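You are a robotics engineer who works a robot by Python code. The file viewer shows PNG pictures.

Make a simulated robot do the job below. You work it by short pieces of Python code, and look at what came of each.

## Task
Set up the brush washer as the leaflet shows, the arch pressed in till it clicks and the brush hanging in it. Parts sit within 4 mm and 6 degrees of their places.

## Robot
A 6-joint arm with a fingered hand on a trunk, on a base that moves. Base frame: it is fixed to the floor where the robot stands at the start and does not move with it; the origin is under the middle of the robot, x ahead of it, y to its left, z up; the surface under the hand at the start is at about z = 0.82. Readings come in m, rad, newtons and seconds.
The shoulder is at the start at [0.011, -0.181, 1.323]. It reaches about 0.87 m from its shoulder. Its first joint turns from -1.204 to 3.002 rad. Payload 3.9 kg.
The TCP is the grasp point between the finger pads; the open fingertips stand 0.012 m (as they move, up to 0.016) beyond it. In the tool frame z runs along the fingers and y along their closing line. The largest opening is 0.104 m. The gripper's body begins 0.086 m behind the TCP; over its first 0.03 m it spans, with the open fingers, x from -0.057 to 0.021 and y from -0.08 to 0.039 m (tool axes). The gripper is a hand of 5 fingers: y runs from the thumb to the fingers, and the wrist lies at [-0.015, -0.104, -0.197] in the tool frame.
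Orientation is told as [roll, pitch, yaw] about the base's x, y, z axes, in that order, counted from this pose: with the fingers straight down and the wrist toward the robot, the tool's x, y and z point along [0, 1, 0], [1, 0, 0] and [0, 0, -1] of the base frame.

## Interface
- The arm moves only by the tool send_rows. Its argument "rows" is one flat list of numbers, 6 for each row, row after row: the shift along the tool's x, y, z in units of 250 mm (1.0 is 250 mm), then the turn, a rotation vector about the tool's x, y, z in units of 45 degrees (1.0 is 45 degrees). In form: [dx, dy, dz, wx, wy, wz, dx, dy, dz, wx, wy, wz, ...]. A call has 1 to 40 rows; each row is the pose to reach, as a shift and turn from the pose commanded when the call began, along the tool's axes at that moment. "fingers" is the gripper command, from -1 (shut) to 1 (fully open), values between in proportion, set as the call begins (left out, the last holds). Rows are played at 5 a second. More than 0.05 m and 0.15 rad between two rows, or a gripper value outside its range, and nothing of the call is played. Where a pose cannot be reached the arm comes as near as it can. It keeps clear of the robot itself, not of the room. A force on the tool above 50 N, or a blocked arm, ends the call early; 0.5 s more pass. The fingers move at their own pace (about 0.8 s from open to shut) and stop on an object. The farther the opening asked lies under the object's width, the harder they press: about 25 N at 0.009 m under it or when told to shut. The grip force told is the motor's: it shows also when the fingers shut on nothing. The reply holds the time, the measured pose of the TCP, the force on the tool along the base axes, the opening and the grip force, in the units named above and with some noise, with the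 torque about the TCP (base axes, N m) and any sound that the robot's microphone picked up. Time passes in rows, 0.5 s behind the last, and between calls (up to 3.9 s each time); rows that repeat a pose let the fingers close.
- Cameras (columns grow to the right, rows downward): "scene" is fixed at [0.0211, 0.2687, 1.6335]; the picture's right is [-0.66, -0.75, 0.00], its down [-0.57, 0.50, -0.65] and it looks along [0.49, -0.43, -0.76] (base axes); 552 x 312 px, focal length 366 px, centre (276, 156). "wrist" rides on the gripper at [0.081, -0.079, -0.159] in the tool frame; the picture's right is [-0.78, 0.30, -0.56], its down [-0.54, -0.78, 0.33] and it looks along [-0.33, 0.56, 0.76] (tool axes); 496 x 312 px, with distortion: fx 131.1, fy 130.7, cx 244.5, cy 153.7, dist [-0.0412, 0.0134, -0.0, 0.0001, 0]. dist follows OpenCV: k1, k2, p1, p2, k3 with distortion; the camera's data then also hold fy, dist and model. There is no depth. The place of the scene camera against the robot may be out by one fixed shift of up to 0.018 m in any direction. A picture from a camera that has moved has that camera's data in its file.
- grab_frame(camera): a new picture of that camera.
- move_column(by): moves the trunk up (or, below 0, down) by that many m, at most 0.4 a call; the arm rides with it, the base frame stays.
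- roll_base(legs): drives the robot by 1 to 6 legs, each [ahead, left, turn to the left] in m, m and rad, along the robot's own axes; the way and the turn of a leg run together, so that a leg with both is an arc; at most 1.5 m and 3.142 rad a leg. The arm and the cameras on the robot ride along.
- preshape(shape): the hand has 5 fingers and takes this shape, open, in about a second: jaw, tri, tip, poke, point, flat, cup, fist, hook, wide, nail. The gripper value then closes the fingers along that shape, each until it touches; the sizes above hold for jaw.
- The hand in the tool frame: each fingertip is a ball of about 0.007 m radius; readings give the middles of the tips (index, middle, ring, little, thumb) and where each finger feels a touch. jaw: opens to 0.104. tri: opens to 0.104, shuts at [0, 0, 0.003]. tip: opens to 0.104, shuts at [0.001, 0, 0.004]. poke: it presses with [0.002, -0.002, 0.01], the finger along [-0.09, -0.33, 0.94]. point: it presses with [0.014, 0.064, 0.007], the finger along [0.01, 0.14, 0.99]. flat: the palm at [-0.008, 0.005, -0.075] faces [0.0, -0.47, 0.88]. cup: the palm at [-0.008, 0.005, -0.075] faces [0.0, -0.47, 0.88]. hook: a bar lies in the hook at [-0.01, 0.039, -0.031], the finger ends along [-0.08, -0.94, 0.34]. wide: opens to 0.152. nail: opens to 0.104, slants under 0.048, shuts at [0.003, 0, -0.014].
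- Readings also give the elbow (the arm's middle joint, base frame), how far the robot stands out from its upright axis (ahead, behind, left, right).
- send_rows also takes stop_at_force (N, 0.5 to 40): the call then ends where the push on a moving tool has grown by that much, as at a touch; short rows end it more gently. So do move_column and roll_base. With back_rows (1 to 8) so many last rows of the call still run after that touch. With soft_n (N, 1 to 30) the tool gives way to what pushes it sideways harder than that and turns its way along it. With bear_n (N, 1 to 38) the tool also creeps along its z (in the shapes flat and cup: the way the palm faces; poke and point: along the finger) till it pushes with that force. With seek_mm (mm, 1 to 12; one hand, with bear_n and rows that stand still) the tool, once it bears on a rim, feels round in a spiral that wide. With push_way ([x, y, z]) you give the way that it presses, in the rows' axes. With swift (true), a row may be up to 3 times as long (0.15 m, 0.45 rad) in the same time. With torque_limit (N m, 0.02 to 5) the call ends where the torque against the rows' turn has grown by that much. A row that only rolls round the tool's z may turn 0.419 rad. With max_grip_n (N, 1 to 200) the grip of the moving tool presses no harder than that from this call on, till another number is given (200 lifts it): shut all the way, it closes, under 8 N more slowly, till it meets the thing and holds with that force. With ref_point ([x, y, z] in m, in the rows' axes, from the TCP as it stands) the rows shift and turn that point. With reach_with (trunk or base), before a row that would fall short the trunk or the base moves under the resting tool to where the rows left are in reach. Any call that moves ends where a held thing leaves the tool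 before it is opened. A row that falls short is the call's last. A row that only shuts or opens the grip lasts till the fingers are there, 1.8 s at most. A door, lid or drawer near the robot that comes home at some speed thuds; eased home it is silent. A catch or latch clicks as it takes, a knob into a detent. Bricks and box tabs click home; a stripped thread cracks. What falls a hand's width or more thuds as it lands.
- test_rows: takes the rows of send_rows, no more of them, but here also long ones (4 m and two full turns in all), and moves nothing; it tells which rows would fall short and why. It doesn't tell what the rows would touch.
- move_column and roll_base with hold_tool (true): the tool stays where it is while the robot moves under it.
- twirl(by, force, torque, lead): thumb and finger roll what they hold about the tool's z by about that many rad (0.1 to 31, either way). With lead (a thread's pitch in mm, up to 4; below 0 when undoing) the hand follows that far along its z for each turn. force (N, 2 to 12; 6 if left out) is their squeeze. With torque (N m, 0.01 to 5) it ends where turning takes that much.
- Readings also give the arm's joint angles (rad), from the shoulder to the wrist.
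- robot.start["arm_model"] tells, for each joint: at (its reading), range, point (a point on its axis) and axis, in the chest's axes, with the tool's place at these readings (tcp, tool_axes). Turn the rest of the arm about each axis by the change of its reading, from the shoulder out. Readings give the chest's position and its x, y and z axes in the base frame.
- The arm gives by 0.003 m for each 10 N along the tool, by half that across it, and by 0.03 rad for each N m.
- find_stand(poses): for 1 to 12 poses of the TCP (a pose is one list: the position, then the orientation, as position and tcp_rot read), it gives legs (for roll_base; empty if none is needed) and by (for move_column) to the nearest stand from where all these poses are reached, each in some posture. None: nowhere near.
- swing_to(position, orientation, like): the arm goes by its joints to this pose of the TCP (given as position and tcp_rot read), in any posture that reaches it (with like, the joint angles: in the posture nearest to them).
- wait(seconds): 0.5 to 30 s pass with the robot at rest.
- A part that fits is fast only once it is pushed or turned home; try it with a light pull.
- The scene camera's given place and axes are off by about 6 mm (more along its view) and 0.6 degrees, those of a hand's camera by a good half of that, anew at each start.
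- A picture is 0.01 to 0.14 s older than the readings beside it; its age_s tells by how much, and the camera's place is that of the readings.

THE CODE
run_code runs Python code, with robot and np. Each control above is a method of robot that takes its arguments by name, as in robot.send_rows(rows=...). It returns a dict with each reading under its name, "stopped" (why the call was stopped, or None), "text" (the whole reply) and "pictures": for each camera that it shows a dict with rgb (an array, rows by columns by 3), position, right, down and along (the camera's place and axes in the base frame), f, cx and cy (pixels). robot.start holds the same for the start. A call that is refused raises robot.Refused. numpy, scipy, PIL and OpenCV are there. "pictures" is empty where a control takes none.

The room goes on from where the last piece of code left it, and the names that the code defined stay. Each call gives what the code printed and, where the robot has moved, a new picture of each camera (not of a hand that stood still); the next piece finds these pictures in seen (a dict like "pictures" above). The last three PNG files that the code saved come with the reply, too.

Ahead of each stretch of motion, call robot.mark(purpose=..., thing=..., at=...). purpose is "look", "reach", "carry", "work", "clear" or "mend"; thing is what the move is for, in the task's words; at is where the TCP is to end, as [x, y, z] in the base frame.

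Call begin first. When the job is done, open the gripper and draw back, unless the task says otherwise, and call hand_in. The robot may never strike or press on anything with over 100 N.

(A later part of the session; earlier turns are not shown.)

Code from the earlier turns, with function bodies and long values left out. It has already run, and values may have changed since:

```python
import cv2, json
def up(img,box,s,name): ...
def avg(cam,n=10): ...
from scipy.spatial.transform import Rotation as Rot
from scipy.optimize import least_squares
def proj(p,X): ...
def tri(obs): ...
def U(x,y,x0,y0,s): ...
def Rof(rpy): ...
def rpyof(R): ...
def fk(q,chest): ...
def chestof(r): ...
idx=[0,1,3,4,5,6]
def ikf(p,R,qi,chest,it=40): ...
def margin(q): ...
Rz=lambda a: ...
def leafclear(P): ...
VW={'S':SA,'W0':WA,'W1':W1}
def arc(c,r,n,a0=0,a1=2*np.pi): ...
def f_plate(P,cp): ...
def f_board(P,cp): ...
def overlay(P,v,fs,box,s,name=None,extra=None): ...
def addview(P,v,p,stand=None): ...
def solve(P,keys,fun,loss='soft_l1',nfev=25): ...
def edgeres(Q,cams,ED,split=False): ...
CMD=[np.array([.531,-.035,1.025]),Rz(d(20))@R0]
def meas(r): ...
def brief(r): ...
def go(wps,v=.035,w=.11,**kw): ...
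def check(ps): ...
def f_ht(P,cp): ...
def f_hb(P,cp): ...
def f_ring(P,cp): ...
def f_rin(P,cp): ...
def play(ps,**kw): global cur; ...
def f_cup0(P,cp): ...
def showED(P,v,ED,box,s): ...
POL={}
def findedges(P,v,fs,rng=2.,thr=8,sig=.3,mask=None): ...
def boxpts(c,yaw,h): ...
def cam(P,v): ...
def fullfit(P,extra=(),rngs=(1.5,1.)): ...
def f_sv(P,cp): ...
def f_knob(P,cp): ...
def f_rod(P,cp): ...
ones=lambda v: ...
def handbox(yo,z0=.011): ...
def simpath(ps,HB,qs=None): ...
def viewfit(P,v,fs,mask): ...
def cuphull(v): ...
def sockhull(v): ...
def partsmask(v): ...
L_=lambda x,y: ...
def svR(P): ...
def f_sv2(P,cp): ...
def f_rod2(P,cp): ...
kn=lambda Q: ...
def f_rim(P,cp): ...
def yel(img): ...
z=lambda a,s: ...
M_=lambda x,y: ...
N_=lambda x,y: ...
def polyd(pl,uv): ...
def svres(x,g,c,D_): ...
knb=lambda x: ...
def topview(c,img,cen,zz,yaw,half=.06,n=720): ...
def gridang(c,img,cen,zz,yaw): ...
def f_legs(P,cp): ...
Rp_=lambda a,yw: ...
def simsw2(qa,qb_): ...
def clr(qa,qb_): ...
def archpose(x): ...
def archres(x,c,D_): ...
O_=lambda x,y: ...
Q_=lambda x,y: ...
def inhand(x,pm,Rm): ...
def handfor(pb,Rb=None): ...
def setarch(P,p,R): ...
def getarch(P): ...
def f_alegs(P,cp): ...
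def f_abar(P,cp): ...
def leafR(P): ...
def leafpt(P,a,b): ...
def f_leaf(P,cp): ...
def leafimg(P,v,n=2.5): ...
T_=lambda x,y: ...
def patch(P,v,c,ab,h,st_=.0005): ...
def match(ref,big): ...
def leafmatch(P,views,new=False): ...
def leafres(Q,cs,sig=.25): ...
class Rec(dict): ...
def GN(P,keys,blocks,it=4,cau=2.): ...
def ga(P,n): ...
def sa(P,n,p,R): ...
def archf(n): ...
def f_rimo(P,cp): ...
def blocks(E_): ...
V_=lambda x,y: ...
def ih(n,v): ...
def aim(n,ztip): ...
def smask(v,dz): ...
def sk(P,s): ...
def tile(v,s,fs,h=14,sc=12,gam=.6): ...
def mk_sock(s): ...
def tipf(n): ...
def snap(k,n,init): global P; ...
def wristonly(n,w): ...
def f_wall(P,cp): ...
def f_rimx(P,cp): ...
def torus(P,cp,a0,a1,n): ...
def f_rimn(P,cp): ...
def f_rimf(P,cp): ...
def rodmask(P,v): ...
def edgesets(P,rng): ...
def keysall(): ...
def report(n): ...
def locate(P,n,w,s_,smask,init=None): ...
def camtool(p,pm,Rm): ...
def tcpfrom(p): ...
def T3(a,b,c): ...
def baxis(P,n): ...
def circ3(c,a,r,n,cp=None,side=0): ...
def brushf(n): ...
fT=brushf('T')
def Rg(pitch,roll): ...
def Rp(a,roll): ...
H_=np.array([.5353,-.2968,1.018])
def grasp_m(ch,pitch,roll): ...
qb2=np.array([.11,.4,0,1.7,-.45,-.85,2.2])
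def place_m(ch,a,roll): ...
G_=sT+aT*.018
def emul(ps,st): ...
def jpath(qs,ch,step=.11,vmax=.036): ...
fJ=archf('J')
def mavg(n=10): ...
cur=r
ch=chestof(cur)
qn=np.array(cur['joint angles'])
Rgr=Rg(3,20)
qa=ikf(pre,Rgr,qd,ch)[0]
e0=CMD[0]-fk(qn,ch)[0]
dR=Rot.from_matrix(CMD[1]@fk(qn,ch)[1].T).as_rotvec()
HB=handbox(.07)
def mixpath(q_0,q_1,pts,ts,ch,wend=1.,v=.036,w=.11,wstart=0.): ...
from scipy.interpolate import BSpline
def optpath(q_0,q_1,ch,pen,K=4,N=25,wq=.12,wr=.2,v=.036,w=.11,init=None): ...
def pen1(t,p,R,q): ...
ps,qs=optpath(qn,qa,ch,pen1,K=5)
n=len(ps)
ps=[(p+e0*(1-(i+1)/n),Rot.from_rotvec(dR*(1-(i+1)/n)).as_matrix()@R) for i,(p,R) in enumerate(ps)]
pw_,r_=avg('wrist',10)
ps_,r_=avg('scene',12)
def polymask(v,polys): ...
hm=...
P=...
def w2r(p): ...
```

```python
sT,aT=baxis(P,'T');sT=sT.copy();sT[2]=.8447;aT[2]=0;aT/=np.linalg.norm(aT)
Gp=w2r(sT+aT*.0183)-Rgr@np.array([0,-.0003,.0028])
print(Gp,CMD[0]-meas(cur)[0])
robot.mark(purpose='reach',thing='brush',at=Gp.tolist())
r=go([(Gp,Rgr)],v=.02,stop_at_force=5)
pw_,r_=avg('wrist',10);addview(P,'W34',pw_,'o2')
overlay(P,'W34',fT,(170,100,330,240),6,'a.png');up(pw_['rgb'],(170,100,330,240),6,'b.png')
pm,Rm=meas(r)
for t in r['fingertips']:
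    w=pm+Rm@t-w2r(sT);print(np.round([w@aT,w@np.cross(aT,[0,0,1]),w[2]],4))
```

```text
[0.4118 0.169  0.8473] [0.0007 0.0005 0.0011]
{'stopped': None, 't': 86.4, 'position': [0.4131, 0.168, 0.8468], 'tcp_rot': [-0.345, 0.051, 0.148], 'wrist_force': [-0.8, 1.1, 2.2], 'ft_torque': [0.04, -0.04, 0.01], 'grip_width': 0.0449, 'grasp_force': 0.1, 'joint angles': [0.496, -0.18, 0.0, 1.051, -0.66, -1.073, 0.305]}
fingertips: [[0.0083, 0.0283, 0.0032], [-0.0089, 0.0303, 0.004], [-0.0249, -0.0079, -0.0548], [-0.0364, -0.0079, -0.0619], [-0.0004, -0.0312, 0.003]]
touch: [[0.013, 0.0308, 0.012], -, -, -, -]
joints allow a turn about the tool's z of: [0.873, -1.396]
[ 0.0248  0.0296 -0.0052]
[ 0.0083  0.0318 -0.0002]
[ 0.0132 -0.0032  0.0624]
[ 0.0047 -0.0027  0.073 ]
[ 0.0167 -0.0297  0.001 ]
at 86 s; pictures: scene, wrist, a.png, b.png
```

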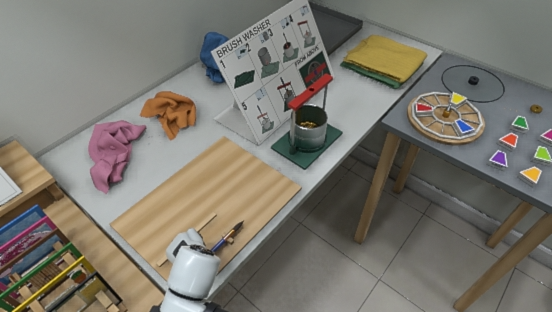

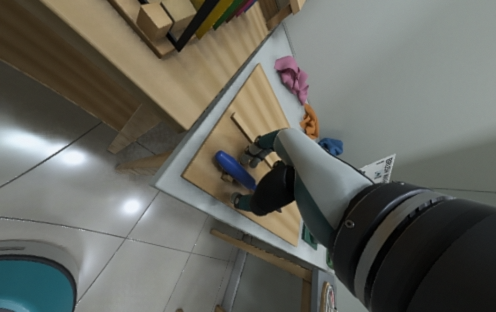

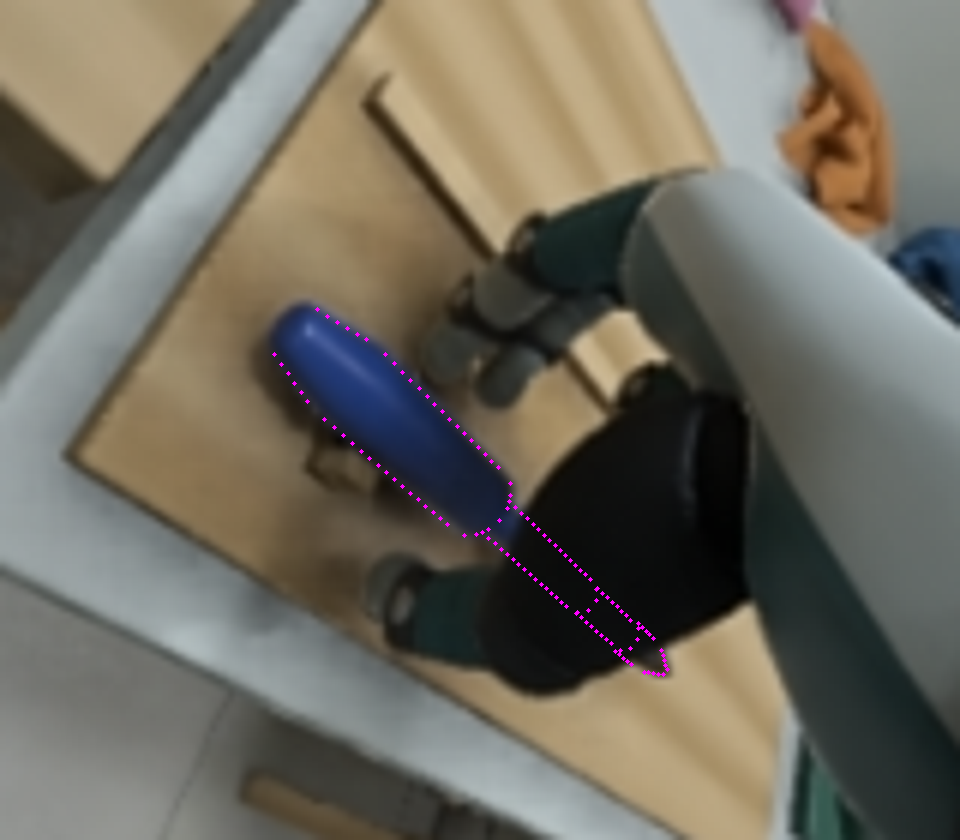

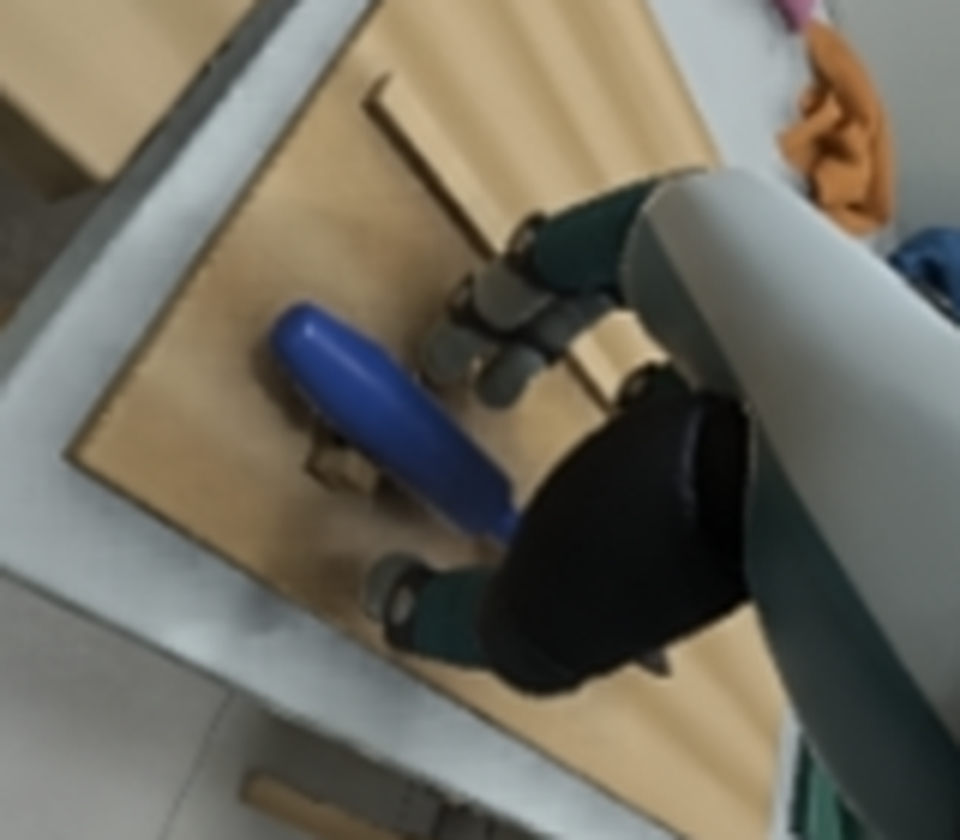

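```python
hm34=polymask('W34',[[(238,160),(245,143),(282,124),(315,140),(378,178),(496,190),(496,312),(335,312),(322,250),(292,200),(262,218),(248,214),(228,208),(228,191),(248,192),(258,176),(245,170)]])
ED=findedges(P,'W34',[fT[i] for i in (0,1)],rng=1.,thr=8,mask=hm34)+findedges(P,'W33',[fT[i] for i in (0,1,2,6)],rng=1.,thr=8,mask=hm)
for v in ['W2','W3','W4','W5','W6','S','S30']:ED+=findedges(P,v,[fT[i] for i in (0,1,2,4,5,6)],rng=1.,thr=10,mask=ones(v))
vs=sorted(set(e[0] for e in ED))
keys=['Tx','Ty','Tz','Tax','Taz','Brh']+['W34_%d'%i for i in range(6)]
Q,c_,sd=solve(P,keys,lambda Q:edgeres(Q,{v:cam(Q,v) for v in vs},ED))
print({k:(round(float(Q[k]),4),round(float(sd[k]),4)) for k in keys})
c=VW['W34'];Rt=meas(cur)[1];print(np.array(c['position'])-Rt@[.081,-.079,-.159], CMD[0])
```

```text
{'Tx': (0.4138, 0.0), 'Ty': (0.1501, 0.0001), 'Tz': (0.8443, 0.0001), 'Tax': (-0.1477, 0.0006), 'Taz': (-0.0004, 0.002), 'Brh': (0.0097, 0.0), 'W34_0': (0.0, 0.0003), 'W34_1': (0.0002, 0.0003), 'W34_2': (0.0009, 0.0011), 'W34_3': (0.0001, 0.0017), 'W34_4': (0.0006, 0.0018), 'W34_5': (-0.0011, 0.0023)}
[0.4125 0.1686 0.847 ] [0.4118 0.169  0.8473]
at 86 s; pictures: none, as the robot has not moved
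```

```python
Rgr0=Rg(0,20)
Gp2=Gp+[-.0003,0,.0002]
robot.mark(purpose='reach',thing='brush',at=Gp2.tolist())
r=play([(Gp2,Rgr0)]*3,fingers=-1,max_grip_n=10)
print(r['text'])
pw_,r_=avg('wrist',10);addview(P,'W35',pw_,'o2');ps_,r_=avg('scene',8);VW['S35']=ps_
overlay(P,'W35',fT,(170,100,330,240),6,'a.png');overlay(P,'S35',fT,(150,190,270,300),7,'c.png')
```

```text
{'stopped': None, 't': 87.5, 'position': [0.4128, 0.1682, 0.8471], 'tcp_rot': [-0.347, 0.004, 0.147], 'wrist_force': [0.2, 0.1, -0.1], 'ft_torque': [0.01, 0.01, 0.02], 'grip_width': 0.0206, 'grasp_force': 0.0, 'joint angles': [0.459, -0.187, 0.0, 1.086, -0.698, -1.033, 0.328]}
mean force: [-0.4, -0.07, 0.17]
fingertips: [[0.0093, 0.0167, 0.0041], [-0.009, 0.0154, 0.004], [-0.0249, -0.0079, -0.0548], [-0.0364, -0.0079, -0.0619], [0.0002, -0.0188, 0.003]]
joints allow a turn about the tool's z of: [1.047, -1.571]
t: 87.5
position: [0.4128, 0.1682, 0.8471]
tcp_rot: [-0.347, 0.004, 0.147]
wrist_force: [0.2, 0.1, -0.1]
mean force: [-0.4, -0.07, 0.17]
ft_torque: [0.01, 0.01, 0.02]
grip_width: 0.0206
grasp_force: 0.0
shape: tri
fingertips: [[0.0093, 0.0167, 0.0041], [-0.009, 0.0154, 0.004], [-0.0249, -0.0079, -0.0548], [-0.0364, -0.0079, -0.0619], [0.0002, -0.0188, 0.003]]
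joint angles: [0.459, -0.187, 0.0, 1.086, -0.698, -1.033, 0.328]
elbow: [0.003, 0.1243, 1.0456]
joints allow a turn about the tool's z of: [1.047, -1.571]
trunk travel left (down, up): [-0.425, 0.032]
robot x, y, heading: [-0.2082, 0.1724, 0.354]
stands out: [0.635, 0.326, 0.285, 0.293]
chest position: [-0.2322, 0.1617, 1.3226]
chest axes: [[0.9388, 0.3443, -0.0047], [-0.3443, 0.9388, 0.0016], [0.0049, 0.0001, 1.0]]
at 88 s; pictures: scene, wrist, a.png, c.png
```

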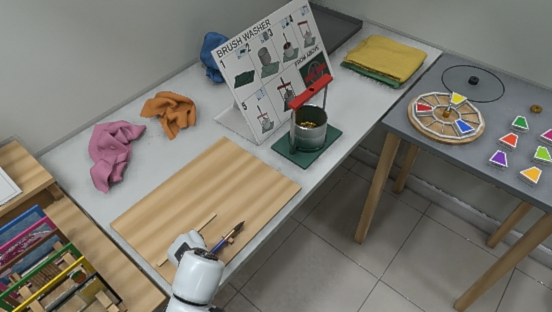

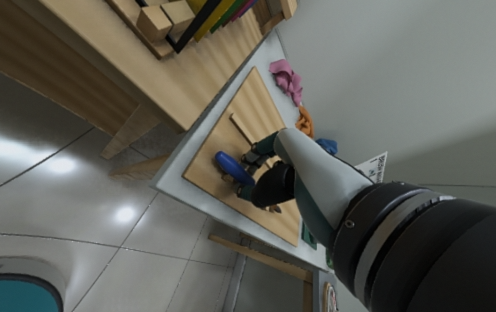

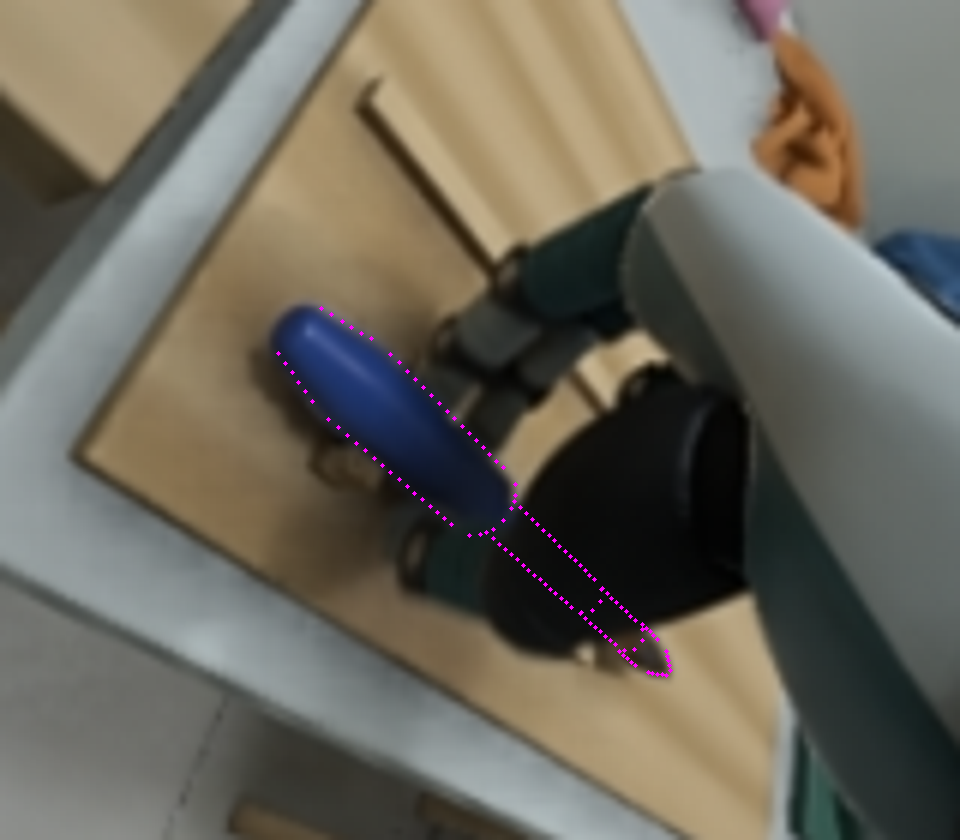

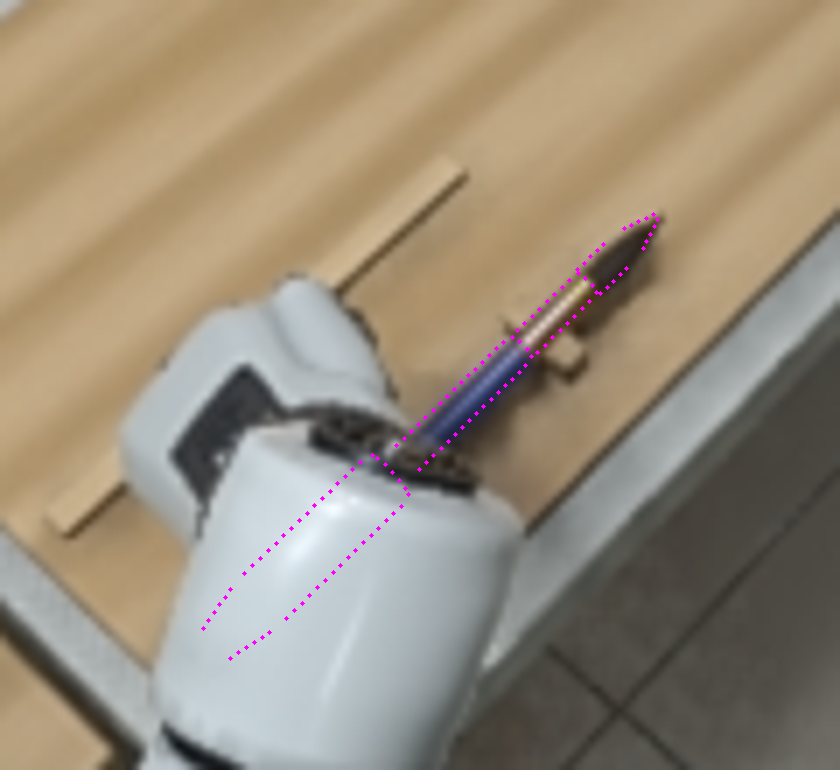

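```python
r=robot.wait(seconds=.5);cur=r
print(r['text'])
pw_,r_=avg('wrist',10);addview(P,'W36',pw_,'o2');ps_,r_=avg('scene',8);VW['S36']=ps_
overlay(P,'W36',fT,(170,100,330,240),6,'a.png');overlay(P,'S36',fT,(150,190,270,300),7,'c.png')
```

```text
t: 88.4
position: [0.4126, 0.1677, 0.8468]
tcp_rot: [-0.349, 0.003, 0.147]
wrist_force: [0.5, 0.5, 0.6]
mean force: [0.83, 0.31, -0.08]
ft_torque: [-0.01, -0.03, 0.02]
grip_width: 0.0152
grasp_force: 9.9
shape: tri
fingertips: [[0.0082, 0.0137, 0.0034], [-0.0094, 0.0142, 0.0036], [-0.0252, -0.007, -0.0599], [-0.0354, -0.0077, -0.0653], [0.0001, -0.0158, 0.0032]]
touch: [[0.0079, 0.0097, 0.0025], [-0.0093, 0.0083, 0.0043], -, -, [-0.0002, -0.0102, 0.002]]
joint angles: [0.457, -0.187, 0.0, 1.087, -0.696, -1.033, 0.326]
elbow: [0.0051, 0.1205, 1.0437]
trunk travel left (down, up): [-0.425, 0.032]
robot x, y, heading: [-0.2082, 0.1724, 0.354]
stands out: [0.633, 0.326, 0.285, 0.293]
chest position: [-0.232, 0.1618, 1.3226]
chest axes: [[0.9388, 0.3443, -0.0048], [-0.3443, 0.9388, 0.0015], [0.005, 0.0002, 1.0]]
at 88 s; pictures: scene, wrist, a.png, c.png
```

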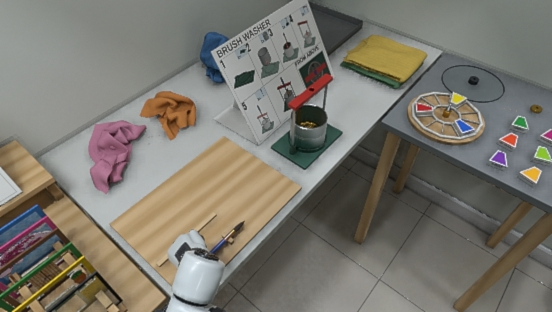

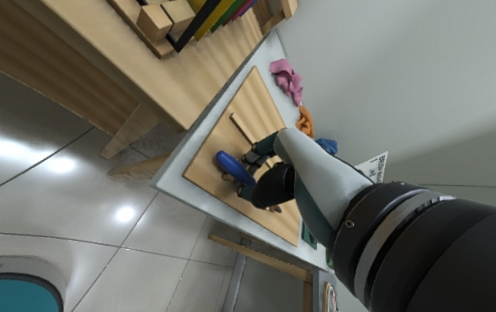

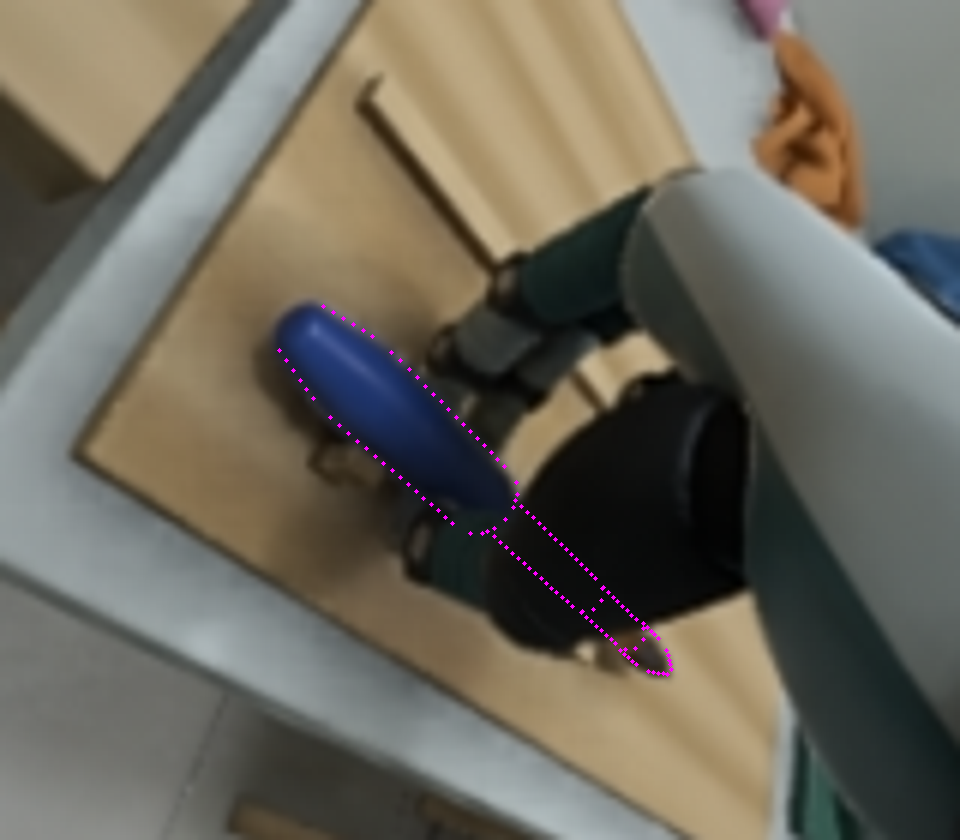

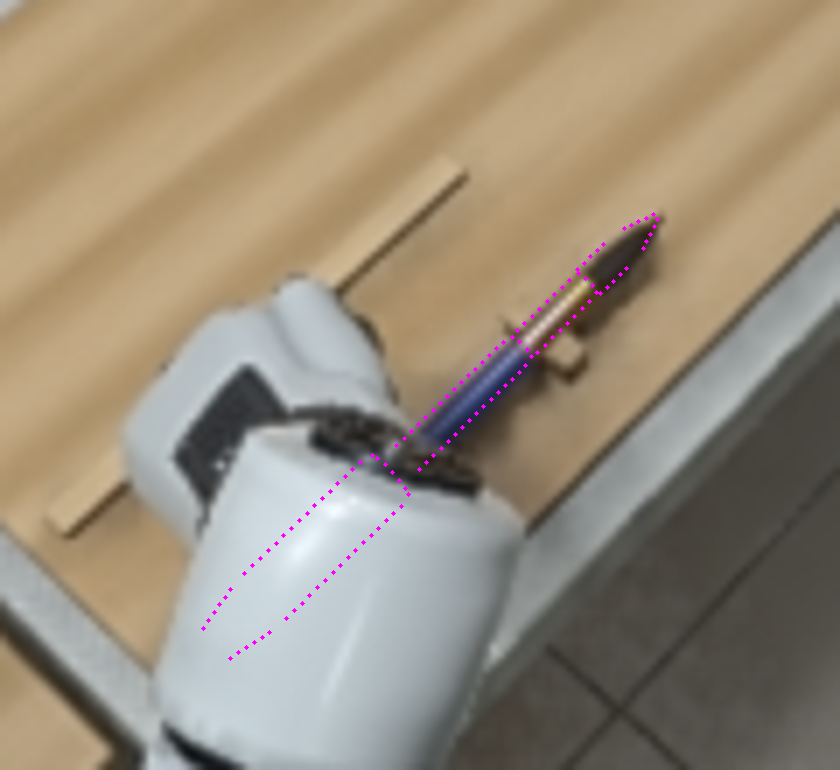

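```python
ch=chestof(cur);qn=np.array(cur['joint angles'])
pT=np.array([.4125,.1681,.847]);RT=Rof([-.348,.003,.147])
sL=RT.T@(w2r(sT)-pT);aL=RT.T@aT;print(sL,aL)
BL=np.array([sL+aL*s for s in(-.129,-.09,-.05,0,.075)])
Rpl=Rp(-82,20)
Rpl=Rot.align_vectors([[0,0,1]],[Rpl@aL])[0].as_matrix()@Rpl
ppre=w2r(H_)+[0,0,.022]-Rpl@BL[0];print(ppre)
p_up=CMD[0]+[0,-.002,.03]
q_up=ikf(p_up,CMD[1],qn,ch)[0];q_pre=ikf(ppre,Rpl,qb2,ch)[0]
print(np.round([qn,q_up,q_pre],2))
def archd(W):  # distance to the box round arch+cup
    L=(W-[.5353,-.2968,0])@Rz(.142);dd=np.maximum(np.abs(L[:,:2])-[.055,.085],0);d1=np.hypot(np.linalg.norm(dd,axis=1),np.maximum(L[:,2]-.955,0))
    dd=np.maximum(np.abs(L[:,:2])-[.012,.083],0);d2=np.hypot(np.linalg.norm(dd,axis=1),np.maximum(L[:,2]-1.018,0))
    return np.minimum(d1,d2)
HB=handbox(.055)
def pen2(t,p,R,q):
    B=p+BL@R.T;W=p+HB@R.T
    zmin=.874+min(t,.25)/.25*.05
    need=.06 if t<.75 else .06-(t-.75)/.25*.038
    return np.array([3*max(0,zmin-B[:,2].min()),4*max(0,need-archd(B).min()),2*max(0,.05-archd(W).min()),2*max(0,.06-leafclear(np.r_[B,W])),.5*max(0,.18-margin(q))])
ps,qs=optpath(q_up,q_pre,ch,pen2,K=5,v=.034,w=.10)
ps=[(CMD[0]+[0,0,.006],CMD[1]),(CMD[0]+[0,-.001,.018],CMD[1])]+[(p,R) for p,R in ps];qs=[qn,qn]+qs
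ps[2]=(ps[2][0],ps[2][1])
for (p,R),q in list(zip(ps,qs))[:40]:
    B=p+BL@R.T;W=p+HB@R.T
    print(np.round(p,3),np.round(q[idx],2),'tip',np.round(B[0],3),'arch',round(archd(B).min(),3),round(archd(W).min(),3),'leaf',round(leafclear(np.r_[B,W]),3))
check(ps)
```

```text
[-0.0164 -0.001   0.0084] [ 0.9401 -0.0014 -0.341 ]
[ 0.5332 -0.2984  1.1873]
[[ 0.46 -0.19  0.    1.09 -0.7  -1.03  0.33]
 [ 0.46 -0.19  0.    1.18 -0.66 -1.11  0.26]
 [ 0.26  0.99  0.    1.39 -0.07 -0.85  2.44]]
Traceback (most recent call last):
  File "code100", line 16, in optpath
    s=least_squares(res,np.zeros((nc-2)*6) if init is None else init,max_nfev=40)
  File "code100", line 15, in res
    return np.r_[np.diff(Pp,axis=0).ravel(),4*np.diff(Pp,2,axis=0).ravel(),wr*dr.ravel(),wq*np.diff(Q,axis=0).ravel(),np.concatenate([pen(t,p,R,q) for t,(p,R),q in zip(np.linspace(0,1,N),F,Q)])]
                                                                                                                                      ~~~^^^^^^^^^
  File "code107", line 21, in pen2
    return np.array([3*max(0,zmin-B[:,2].min()),4*max(0,need-archd(B).min()),2*max(0,.05-archd(W).min()),2*max(0,.06-leafclear(np.r_[B,W])),.5*max(0,.18-margin(q))])
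                                                                                                                     ~~~~~~~~~^^^^^^^^^^^^
  File "code8", line 5, in leafclear
    a=np.clip((P-BL)@u,0,.42);b=np.clip((P-BL)@e2,0,L)
               ~^~~
ValueError: operands could not be broadcast together with shapes (42,3) (5,3)
at 88 s; pictures: none, as the robot has not moved
```

```python
BRL=BL.copy()
def leafclear(X,_b=np.array([.62,-.175,.824]),_c=np.array([.696,-.586,.824])):
    u_=(_c-_b)/np.linalg.norm(_c-_b);n_=np.array([-u_[1],u_[0],0]);n_*=np.sign(n_[0]);e_=n_*.5+np.array([0,0,.866])
    a=np.clip((X-_b)@u_,0,.42);b=np.clip((X-_b)@e_,0,.305)
    return np.linalg.norm(X-_b-np.outer(a,u_)-np.outer(b,e_),axis=1).min()
def pen2(t,p,R,q):
    B=p+BRL@R.T;W=p+HB@R.T
    zmin=.874+min(t,.25)/.25*.05
    need=.06 if t<.75 else .06-(t-.75)/.25*.038
    return np.array([3*max(0,zmin-B[:,2].min()),4*max(0,need-archd(B).min()),2*max(0,.05-archd(W).min()),2*max(0,.06-leafclear(np.r_[B,W])),.5*max(0,.18-margin(q))])
ps,qs=optpath(q_up,q_pre,ch,pen2,K=5,v=.034,w=.10)
ps=[(CMD[0]+[0,0,.006],CMD[1]),(CMD[0]+[0,-.001,.02],CMD[1])]+[(p,R) for p,R in ps];qs=[qn,qn]+qs
for (p,R),q in list(zip(ps,qs))[:40]:
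    B=p+BRL@R.T;W=p+HB@R.T
    print(np.round(p,3),np.round(q[idx],2),'tip',np.round(B[0],3),'arch',round(archd(B).min(),3),round(archd(W).min(),3),'leaf',round(leafclear(np.r_[B,W]),3))
check(ps)
```

```text
[0.411 0.169 0.854] [ 0.46 -0.19  1.09 -0.7  -1.03  0.33] tip [0.432 0.023 0.851] arch 0.246 0.335 leaf 0.274
[0.411 0.168 0.868] [ 0.46 -0.19  1.09 -0.7  -1.03  0.33] tip [0.432 0.022 0.865] arch 0.245 0.334 leaf 0.275
[0.414 0.159 0.884] [ 0.45 -0.17  1.22 -0.65 -1.11  0.28] tip [0.431 0.012 0.88 ] arch 0.236 0.323 leaf 0.272
[0.419 0.142 0.897] [ 0.44 -0.14  1.28 -0.63 -1.13  0.32] tip [ 0.428 -0.005  0.888] arch 0.22 0.303 leaf 0.265
[0.425 0.121 0.914] [ 0.42 -0.1   1.35 -0.61 -1.14  0.38] tip [ 0.424 -0.025  0.898] arch 0.2 0.278 leaf 0.257
[0.432 0.1   0.931] [ 0.4  -0.06  1.42 -0.59 -1.16  0.45] tip [ 0.421 -0.045  0.907] arch 0.182 0.253 leaf 0.252
[0.438 0.079 0.948] [ 0.39 -0.01  1.47 -0.56 -1.17  0.52] tip [ 0.419 -0.064  0.917] arch 0.164 0.228 leaf 0.248
[0.443 0.057 0.966] [ 0.38  0.04  1.53 -0.53 -1.18  0.6 ] tip [ 0.418 -0.082  0.926] arch 0.147 0.204 leaf 0.245
[0.449 0.034 0.984] [ 0.37  0.1   1.58 -0.5  -1.19  0.69] tip [ 0.417 -0.101  0.936] arch 0.13 0.18 leaf 0.24
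[0.454 0.011 1.004] [ 0.36  0.16  1.62 -0.47 -1.21  0.78] tip [ 0.417 -0.119  0.947] arch 0.114 0.155 leaf 0.234
[ 0.459 -0.013  1.023] [ 0.35  0.23  1.66 -0.43 -1.22  0.88] tip [ 0.417 -0.138  0.957] arch 0.098 0.13 leaf 0.232
[ 0.464 -0.037  1.043] [ 0.34  0.3   1.69 -0.4  -1.23  0.99] tip [ 0.419 -0.155  0.968] arch 0.084 0.108 leaf 0.229
[ 0.469 -0.061  1.062] [ 0.33  0.38  1.71 -0.37 -1.24  1.1 ] tip [ 0.421 -0.172  0.978] arch 0.072 0.091 leaf 0.225
[ 0.474 -0.084  1.08 ] [ 0.32  0.46  1.72 -0.33 -1.24  1.22] tip [ 0.425 -0.187  0.988] arch 0.064 0.081 leaf 0.223
[ 0.479 -0.107  1.098] [ 0.31  0.53  1.72 -0.3  -1.23  1.34] tip [ 0.43  -0.202  0.997] arch 0.06 0.079 leaf 0.226
[ 0.484 -0.131  1.115] [ 0.3   0.61  1.72 -0.26 -1.22  1.47] tip [ 0.436 -0.217  1.005] arch 0.06 0.085 leaf 0.231
[ 0.489 -0.155  1.131] [ 0.29  0.69  1.71 -0.23 -1.21  1.6 ] tip [ 0.444 -0.231  1.014] arch 0.062 0.092 leaf 0.24
[ 0.495 -0.179  1.147] [ 0.28  0.76  1.69 -0.19 -1.19  1.73] tip [ 0.453 -0.246  1.023] arch 0.061 0.095 leaf 0.251
[ 0.5   -0.205  1.161] [ 0.27  0.84  1.65 -0.15 -1.16  1.86] tip [ 0.463 -0.262  1.03 ] arch 0.056 0.102 leaf 0.251
[ 0.507 -0.229  1.172] [ 0.26  0.9   1.61 -0.12 -1.12  1.98] tip [ 0.474 -0.275  1.036] arch 0.049 0.1 leaf 0.246
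[ 0.513 -0.251  1.18 ] [ 0.26  0.94  1.56 -0.09 -1.06  2.1 ] tip [ 0.488 -0.286  1.039] arch 0.04 0.102 leaf 0.238
[ 0.52  -0.268  1.185] [ 0.26  0.97  1.51 -0.08 -1.    2.21] tip [ 0.503 -0.292  1.041] arch 0.03 0.105 leaf 0.227
[ 0.526 -0.283  1.187] [ 0.26  0.99  1.46 -0.07 -0.93  2.32] tip [ 0.518 -0.296  1.041] arch 0.023 0.108 leaf 0.215
[ 0.531 -0.294  1.188] [ 0.26  0.99  1.41 -0.07 -0.88  2.4 ] tip [ 0.53  -0.297  1.04 ] arch 0.022 0.11 leaf 0.204
[ 0.533 -0.298  1.187] [ 0.26  0.99  1.39 -0.07 -0.85  2.44] tip [ 0.535 -0.297  1.04 ] arch 0.022 0.111 leaf 0.199
every row is in reach
fingertips at the last pose, as now bent (base frame): [[0.542, -0.312, 1.193], [0.537, -0.313, 1.177], [0.469, -0.302, 1.184], [0.459, -0.302, 1.176], [0.535, -0.284, 1.186]]
at 88 s; pictures: scene, wrist
```

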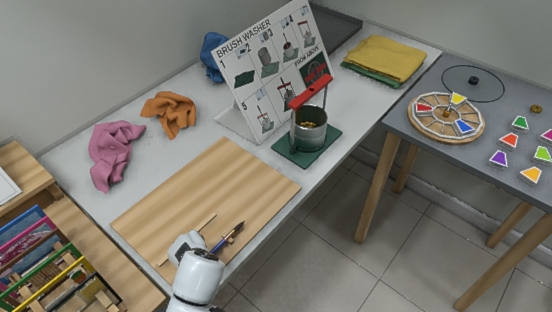

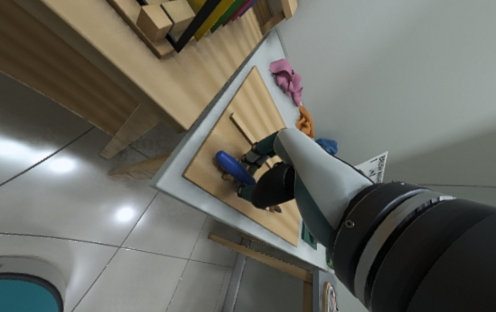

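```python
robot.mark(purpose='carry',thing='brush',at=(ppre-[0,0,.151]).tolist())
r=play(ps)
print(r['text'])
pw_,r_=avg('wrist',12);addview(P,'W37',pw_,'o2');ps_,r_=avg('scene',16);VW['S37']=ps_
def r2w(p):return Rz(P['o2h'])@np.array(p)+[P['o2x'],P['o2y'],0]
def setbrush(n,p,R):
    s_=r2w(p+R@sL);a_=R@aL
    P.update({n+'x':s_[0],n+'y':s_[1],n+'z':s_[2],n+'ax':a_[0],n+'ay':a_[1],n+'az':a_[2]});return brushf(n)
fU=setbrush('U',*meas(r))
overlay(P,'W37',fU+[fJ[1]],(190,120,350,270),6,'a.png');overlay(P,'S37',fU+[fJ[1]],(280,0,370,120),8,'c.png')
```

```text
{'stopped': None, 't': 94.4, 'position': [0.5336, -0.2987, 1.1867], 'tcp_rot': [1.224, -0.001, -1.433], 'wrist_force': [-0.6, -0.1, -0.3], 'ft_torque': [0.01, -0.01, 0.0], 'grip_width': 0.0133, 'grasp_force': 9.6, 'joint angles': [0.25, 0.997, 0.0, 1.428, -0.084, -0.88, 2.449]}
fingertips: [[0.0082, 0.0137, 0.0034], [-0.0092, 0.0124, 0.0041], [-0.0252, -0.0052, -0.0647], [-0.0373, -0.0059, -0.0702], [0.0009, -0.0158, 0.0028]]
touch: [[0.0084, 0.0082, 0.0013], [-0.0081, 0.0095, 0.004], -, -, [0.0012, -0.0097, 0.0033]]
joints allow a turn about the tool's z of: [1.745, -0.698]
t: 94.4
position: [0.5336, -0.2987, 1.1867]
tcp_rot: [1.224, -0.001, -1.433]
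wrist_force: [-0.6, -0.1, -0.3]
ft_torque: [0.01, -0.01, 0.0]
grip_width: 0.0133
grasp_force: 9.6
shape: tri
fingertips: [[0.0082, 0.0137, 0.0034], [-0.0092, 0.0124, 0.0041], [-0.0252, -0.0052, -0.0647], [-0.0373, -0.0059, -0.0702], [0.0009, -0.0158, 0.0028]]
touch: [[0.0084, 0.0082, 0.0013], [-0.0081, 0.0095, 0.004], -, -, [0.0012, -0.0097, 0.0033]]
joint angles: [0.25, 0.997, 0.0, 1.428, -0.084, -0.88, 2.449]
elbow: [0.0313, -0.2308, 1.1573]
joints allow a turn about the tool's z of: [1.745, -0.698]
trunk travel left (down, up): [-0.425, 0.032]
robot x, y, heading: [-0.2082, 0.1724, 0.354]
stands out: [0.552, 0.326, 0.284, 0.744]
chest position: [-0.2302, 0.1567, 1.3225]
chest axes: [[0.9388, 0.3443, -0.0039], [-0.3443, 0.9388, 0.0044], [0.0052, -0.0028, 1.0]]
at 94 s; pictures: scene, wrist, a.png, c.png
```

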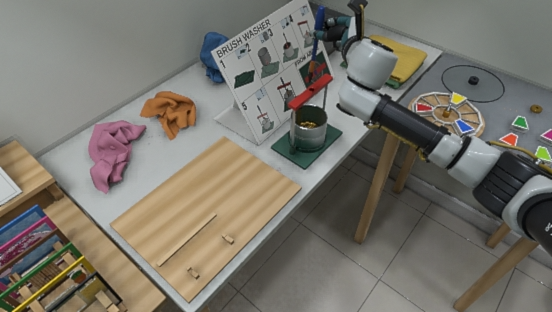

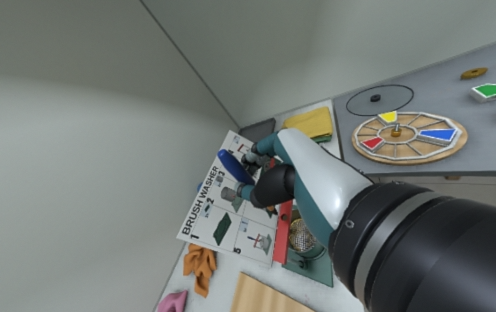

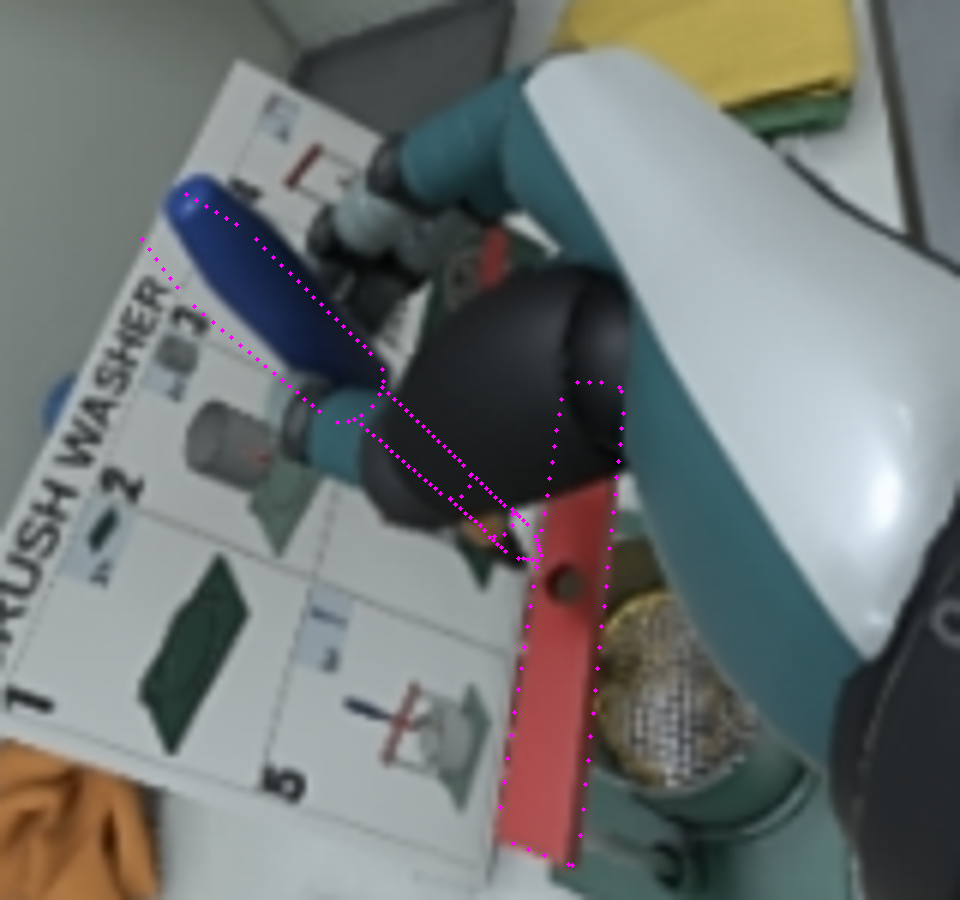

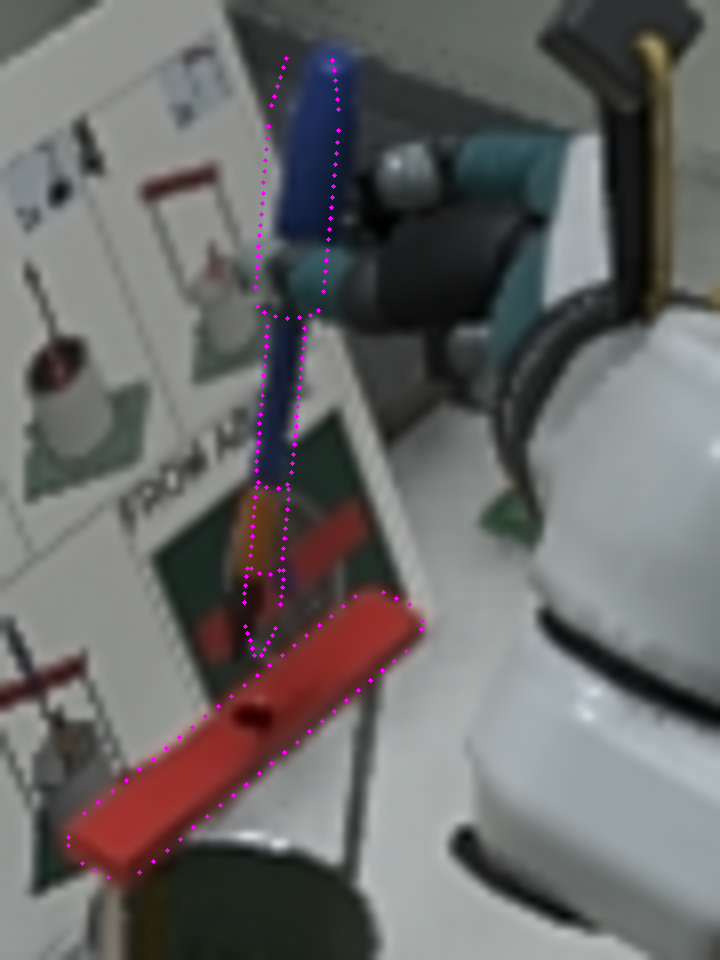

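```python
def gam(img,g=.6):return (255*(img/255.)**g).astype(np.uint8)
up(gam(VW['W37']['rgb']),(205,138,300,228),11,'a.png');up(gam(VW['S37']['rgb']),(295,0,340,100),11,'c.png')
cW=cam(P,'W37');cS=cam(P,'S37')
print(tri([(cW,U(192,198,190,120,6)),(cS,U(335,58,280,0,8))]))
print(tri([(cW,U(528,568,190,120,6)),(cS,U(237,660,280,0,8))]))
print(tri([(cW,U(565,584,190,120,6)),(cS,U(254,714,280,0,8))]))
```

```text
(array([ 0.5304, -0.3018,  1.2406]), [[-0.3, -0.3], [0.0, 0.2]])
(array([ 0.5402, -0.2932,  1.0394]), [[-0.2, 0.0], [0.2, 0.1]])
(array([ 0.5336, -0.2956,  1.0204]), [[0.0, -0.0], [-0.0, -0.0]])
at 94 s; pictures: a.png, c.png
```

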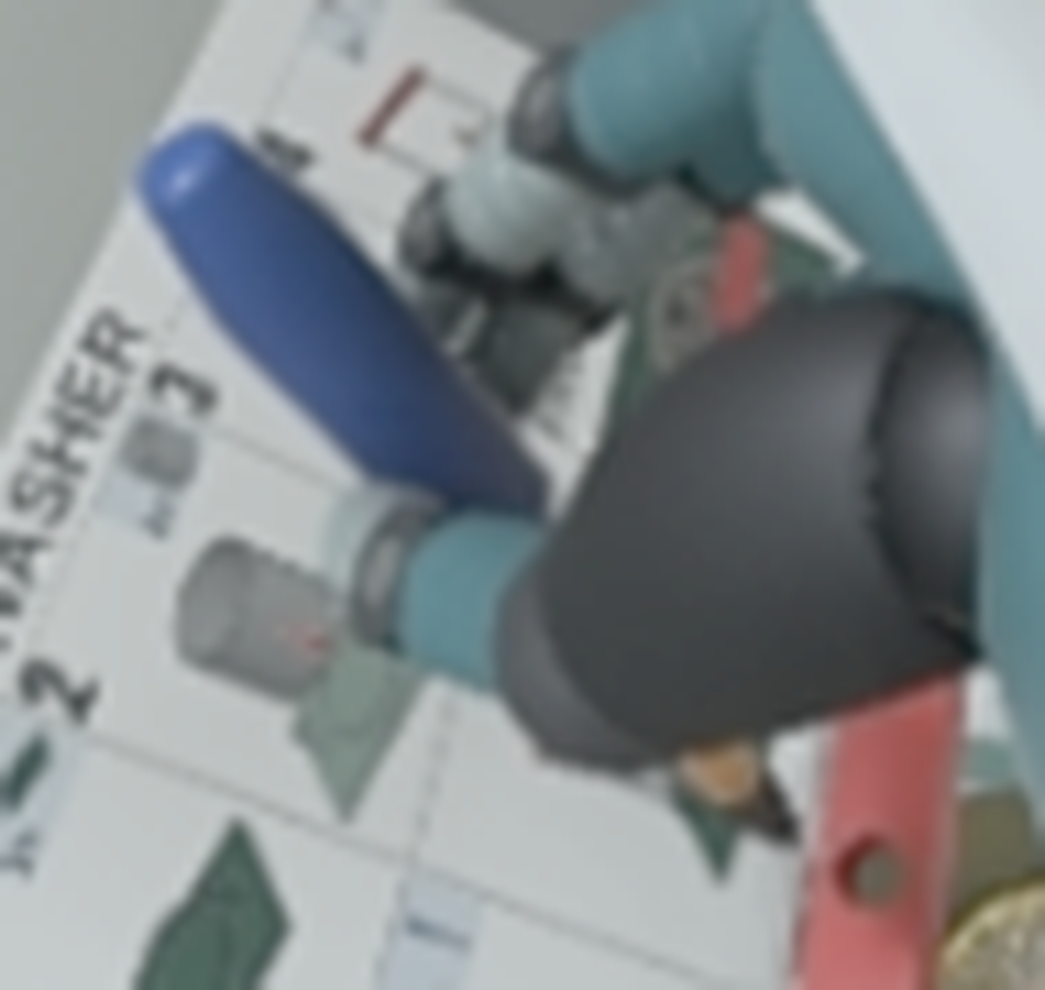

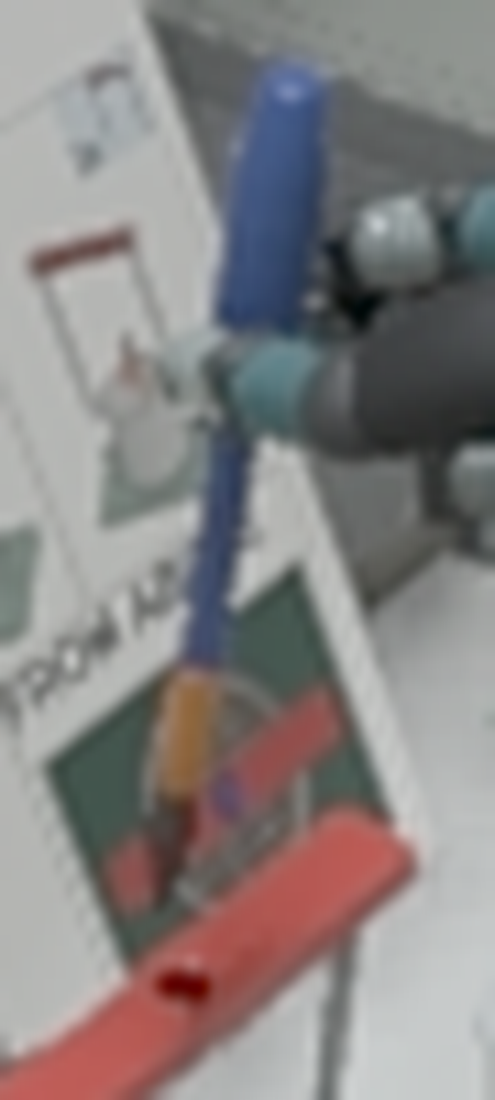

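```python
def fitbrush(n,vw,vs,e_,t_,mw,ms,its=3,pts=None,show=True):
    global P
    a_=(e_-t_)/np.linalg.norm(e_-t_);s_=(t_+a_*.129+e_-a_*.075)/2
    P.update({n+'x':s_[0],n+'y':s_[1],n+'z':s_[2],n+'ax':a_[0],n+'ay':a_[1],n+'az':a_[2]});f=brushf(n)
    for k in(0,1,2):POL[f[k].__name__]=([.6,.6,-1.] ,lambda P,j,p:(lambda s,a:s+np.outer((p-s)@a,a))(*baxis(P,n)))
    for it in range(its):
        ED=findedges(P,vw,[f[i] for i in(0,1,2,4)],rng=1.2,thr=5,mask=mw)+findedges(P,vs,[f[i] for i in(0,1,2,5)],rng=1.2,thr=4,mask=ms)
        EB=findedges(P,vw,[fJ[1]],rng=1.2,thr=6,mask=mw)+findedges(P,vs,[fJ[1]],rng=1.2,thr=6,mask=ms)
        keys=[n+k for k in('x','y','z','ax','ay')]+[vw+'_%d'%i for i in range(6)]
        def fun(Q):
            cs={v:cam(Q,v) for v in(vw,vs)};s,a=baxis(Q,n);o=[edgeres(Q,cs,ED),edgeres(Q,cs,EB)]
            for v,sv,uv,sg in (pts or []):o.append((proj(cs[v],s+a*sv)[0]-uv)/sg)
            return np.concatenate(o)
        P,c_,sd=solve(P,keys,fun)
    s,a=baxis(P,n)
    print('cost',round(c_),sum(len(e[3]) for e in ED),'shoulder',s.round(4),'axis',a.round(4),'tip',(s-a*.129).round(4),{k:round(float(sd[k]),4) for k in keys[:5]},np.round([P[k] for k in keys[5:]],4))
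    return f
mw=polymask('W37',[[(233,183),(253,184),(258,175),(270,164),(243,160),(241,152),(282,124),(315,140),(378,178),(496,190),(496,312),(335,312),(322,250),(295,200),(272,206),(262,209),(252,208),(233,195)]])
ms=polymask('S37',[[(308,29),(324,29),(324,15),(380,15),(380,45),(308,41)]])
pts=[('W37',-.129,np.array(U(798,842,205,138,11)),.4),('W37',.075,np.array(U(188,176,205,138,11)),.5),('S37',.075,np.array(U(291,82,295,0,11)),.4)]
fU=fitbrush('U','W37','S37',np.array([.5304,-.3018,1.2406]),np.array([.5402,-.2932,1.0394]),mw,ms,pts=pts)
hole=lambda P,cp:[arc(np.array([.5353,-.2968,1.0182]),.0063,16)]
overlay(P,'W37',fU+[fJ[1],hole],(205,138,300,228),11,'a.png');overlay(P,'S37',fU+[fJ[1],hole],(295,0,340,100),11,'c.png')
pm,Rm=meas(cur);s,a=baxis(P,'U')
sL2=Rm.T@(w2r(s)-pm);aL2=Rm.T@a;print(sL2,aL2,sL,aL)
for t in cur['fingertips']:
    w=np.array(t)-sL2;print(round(w@aL2,4),(w-aL2*(w@aL2)).round(4),np.linalg.norm(w-aL2*(w@aL2)).round(4))
```

```text
cost 113 125 shoulder [ 0.5361 -0.3001  1.1652] axis [-0.0455 -0.0443  0.998 ] tip [ 0.5419 -0.2944  1.0364] {'Ux': 0.0005, 'Uy': 0.0006, 'Uz': 0.0005, 'Uax': 0.004, 'Uay': 0.0036} [ 0.0004 -0.0006 -0.0001  0.0018  0.0005  0.0003]
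[-0.0195  0.002   0.0095] [ 0.9212  0.0386 -0.3873] [-0.0164 -0.001   0.0084] [ 0.9401 -0.0014 -0.341 ]
0.0283 [0.0016 0.0107 0.0049] 0.0118
0.0119 [-0.0007  0.01   -0.0008] 0.01
0.0232 [-0.0271 -0.008  -0.0652] 0.0711
0.0141 [-0.0308 -0.0084 -0.0742] 0.0808
0.0207 [ 0.0013 -0.0186  0.0013] 0.0186
at 94 s; pictures: a.png, c.png
```

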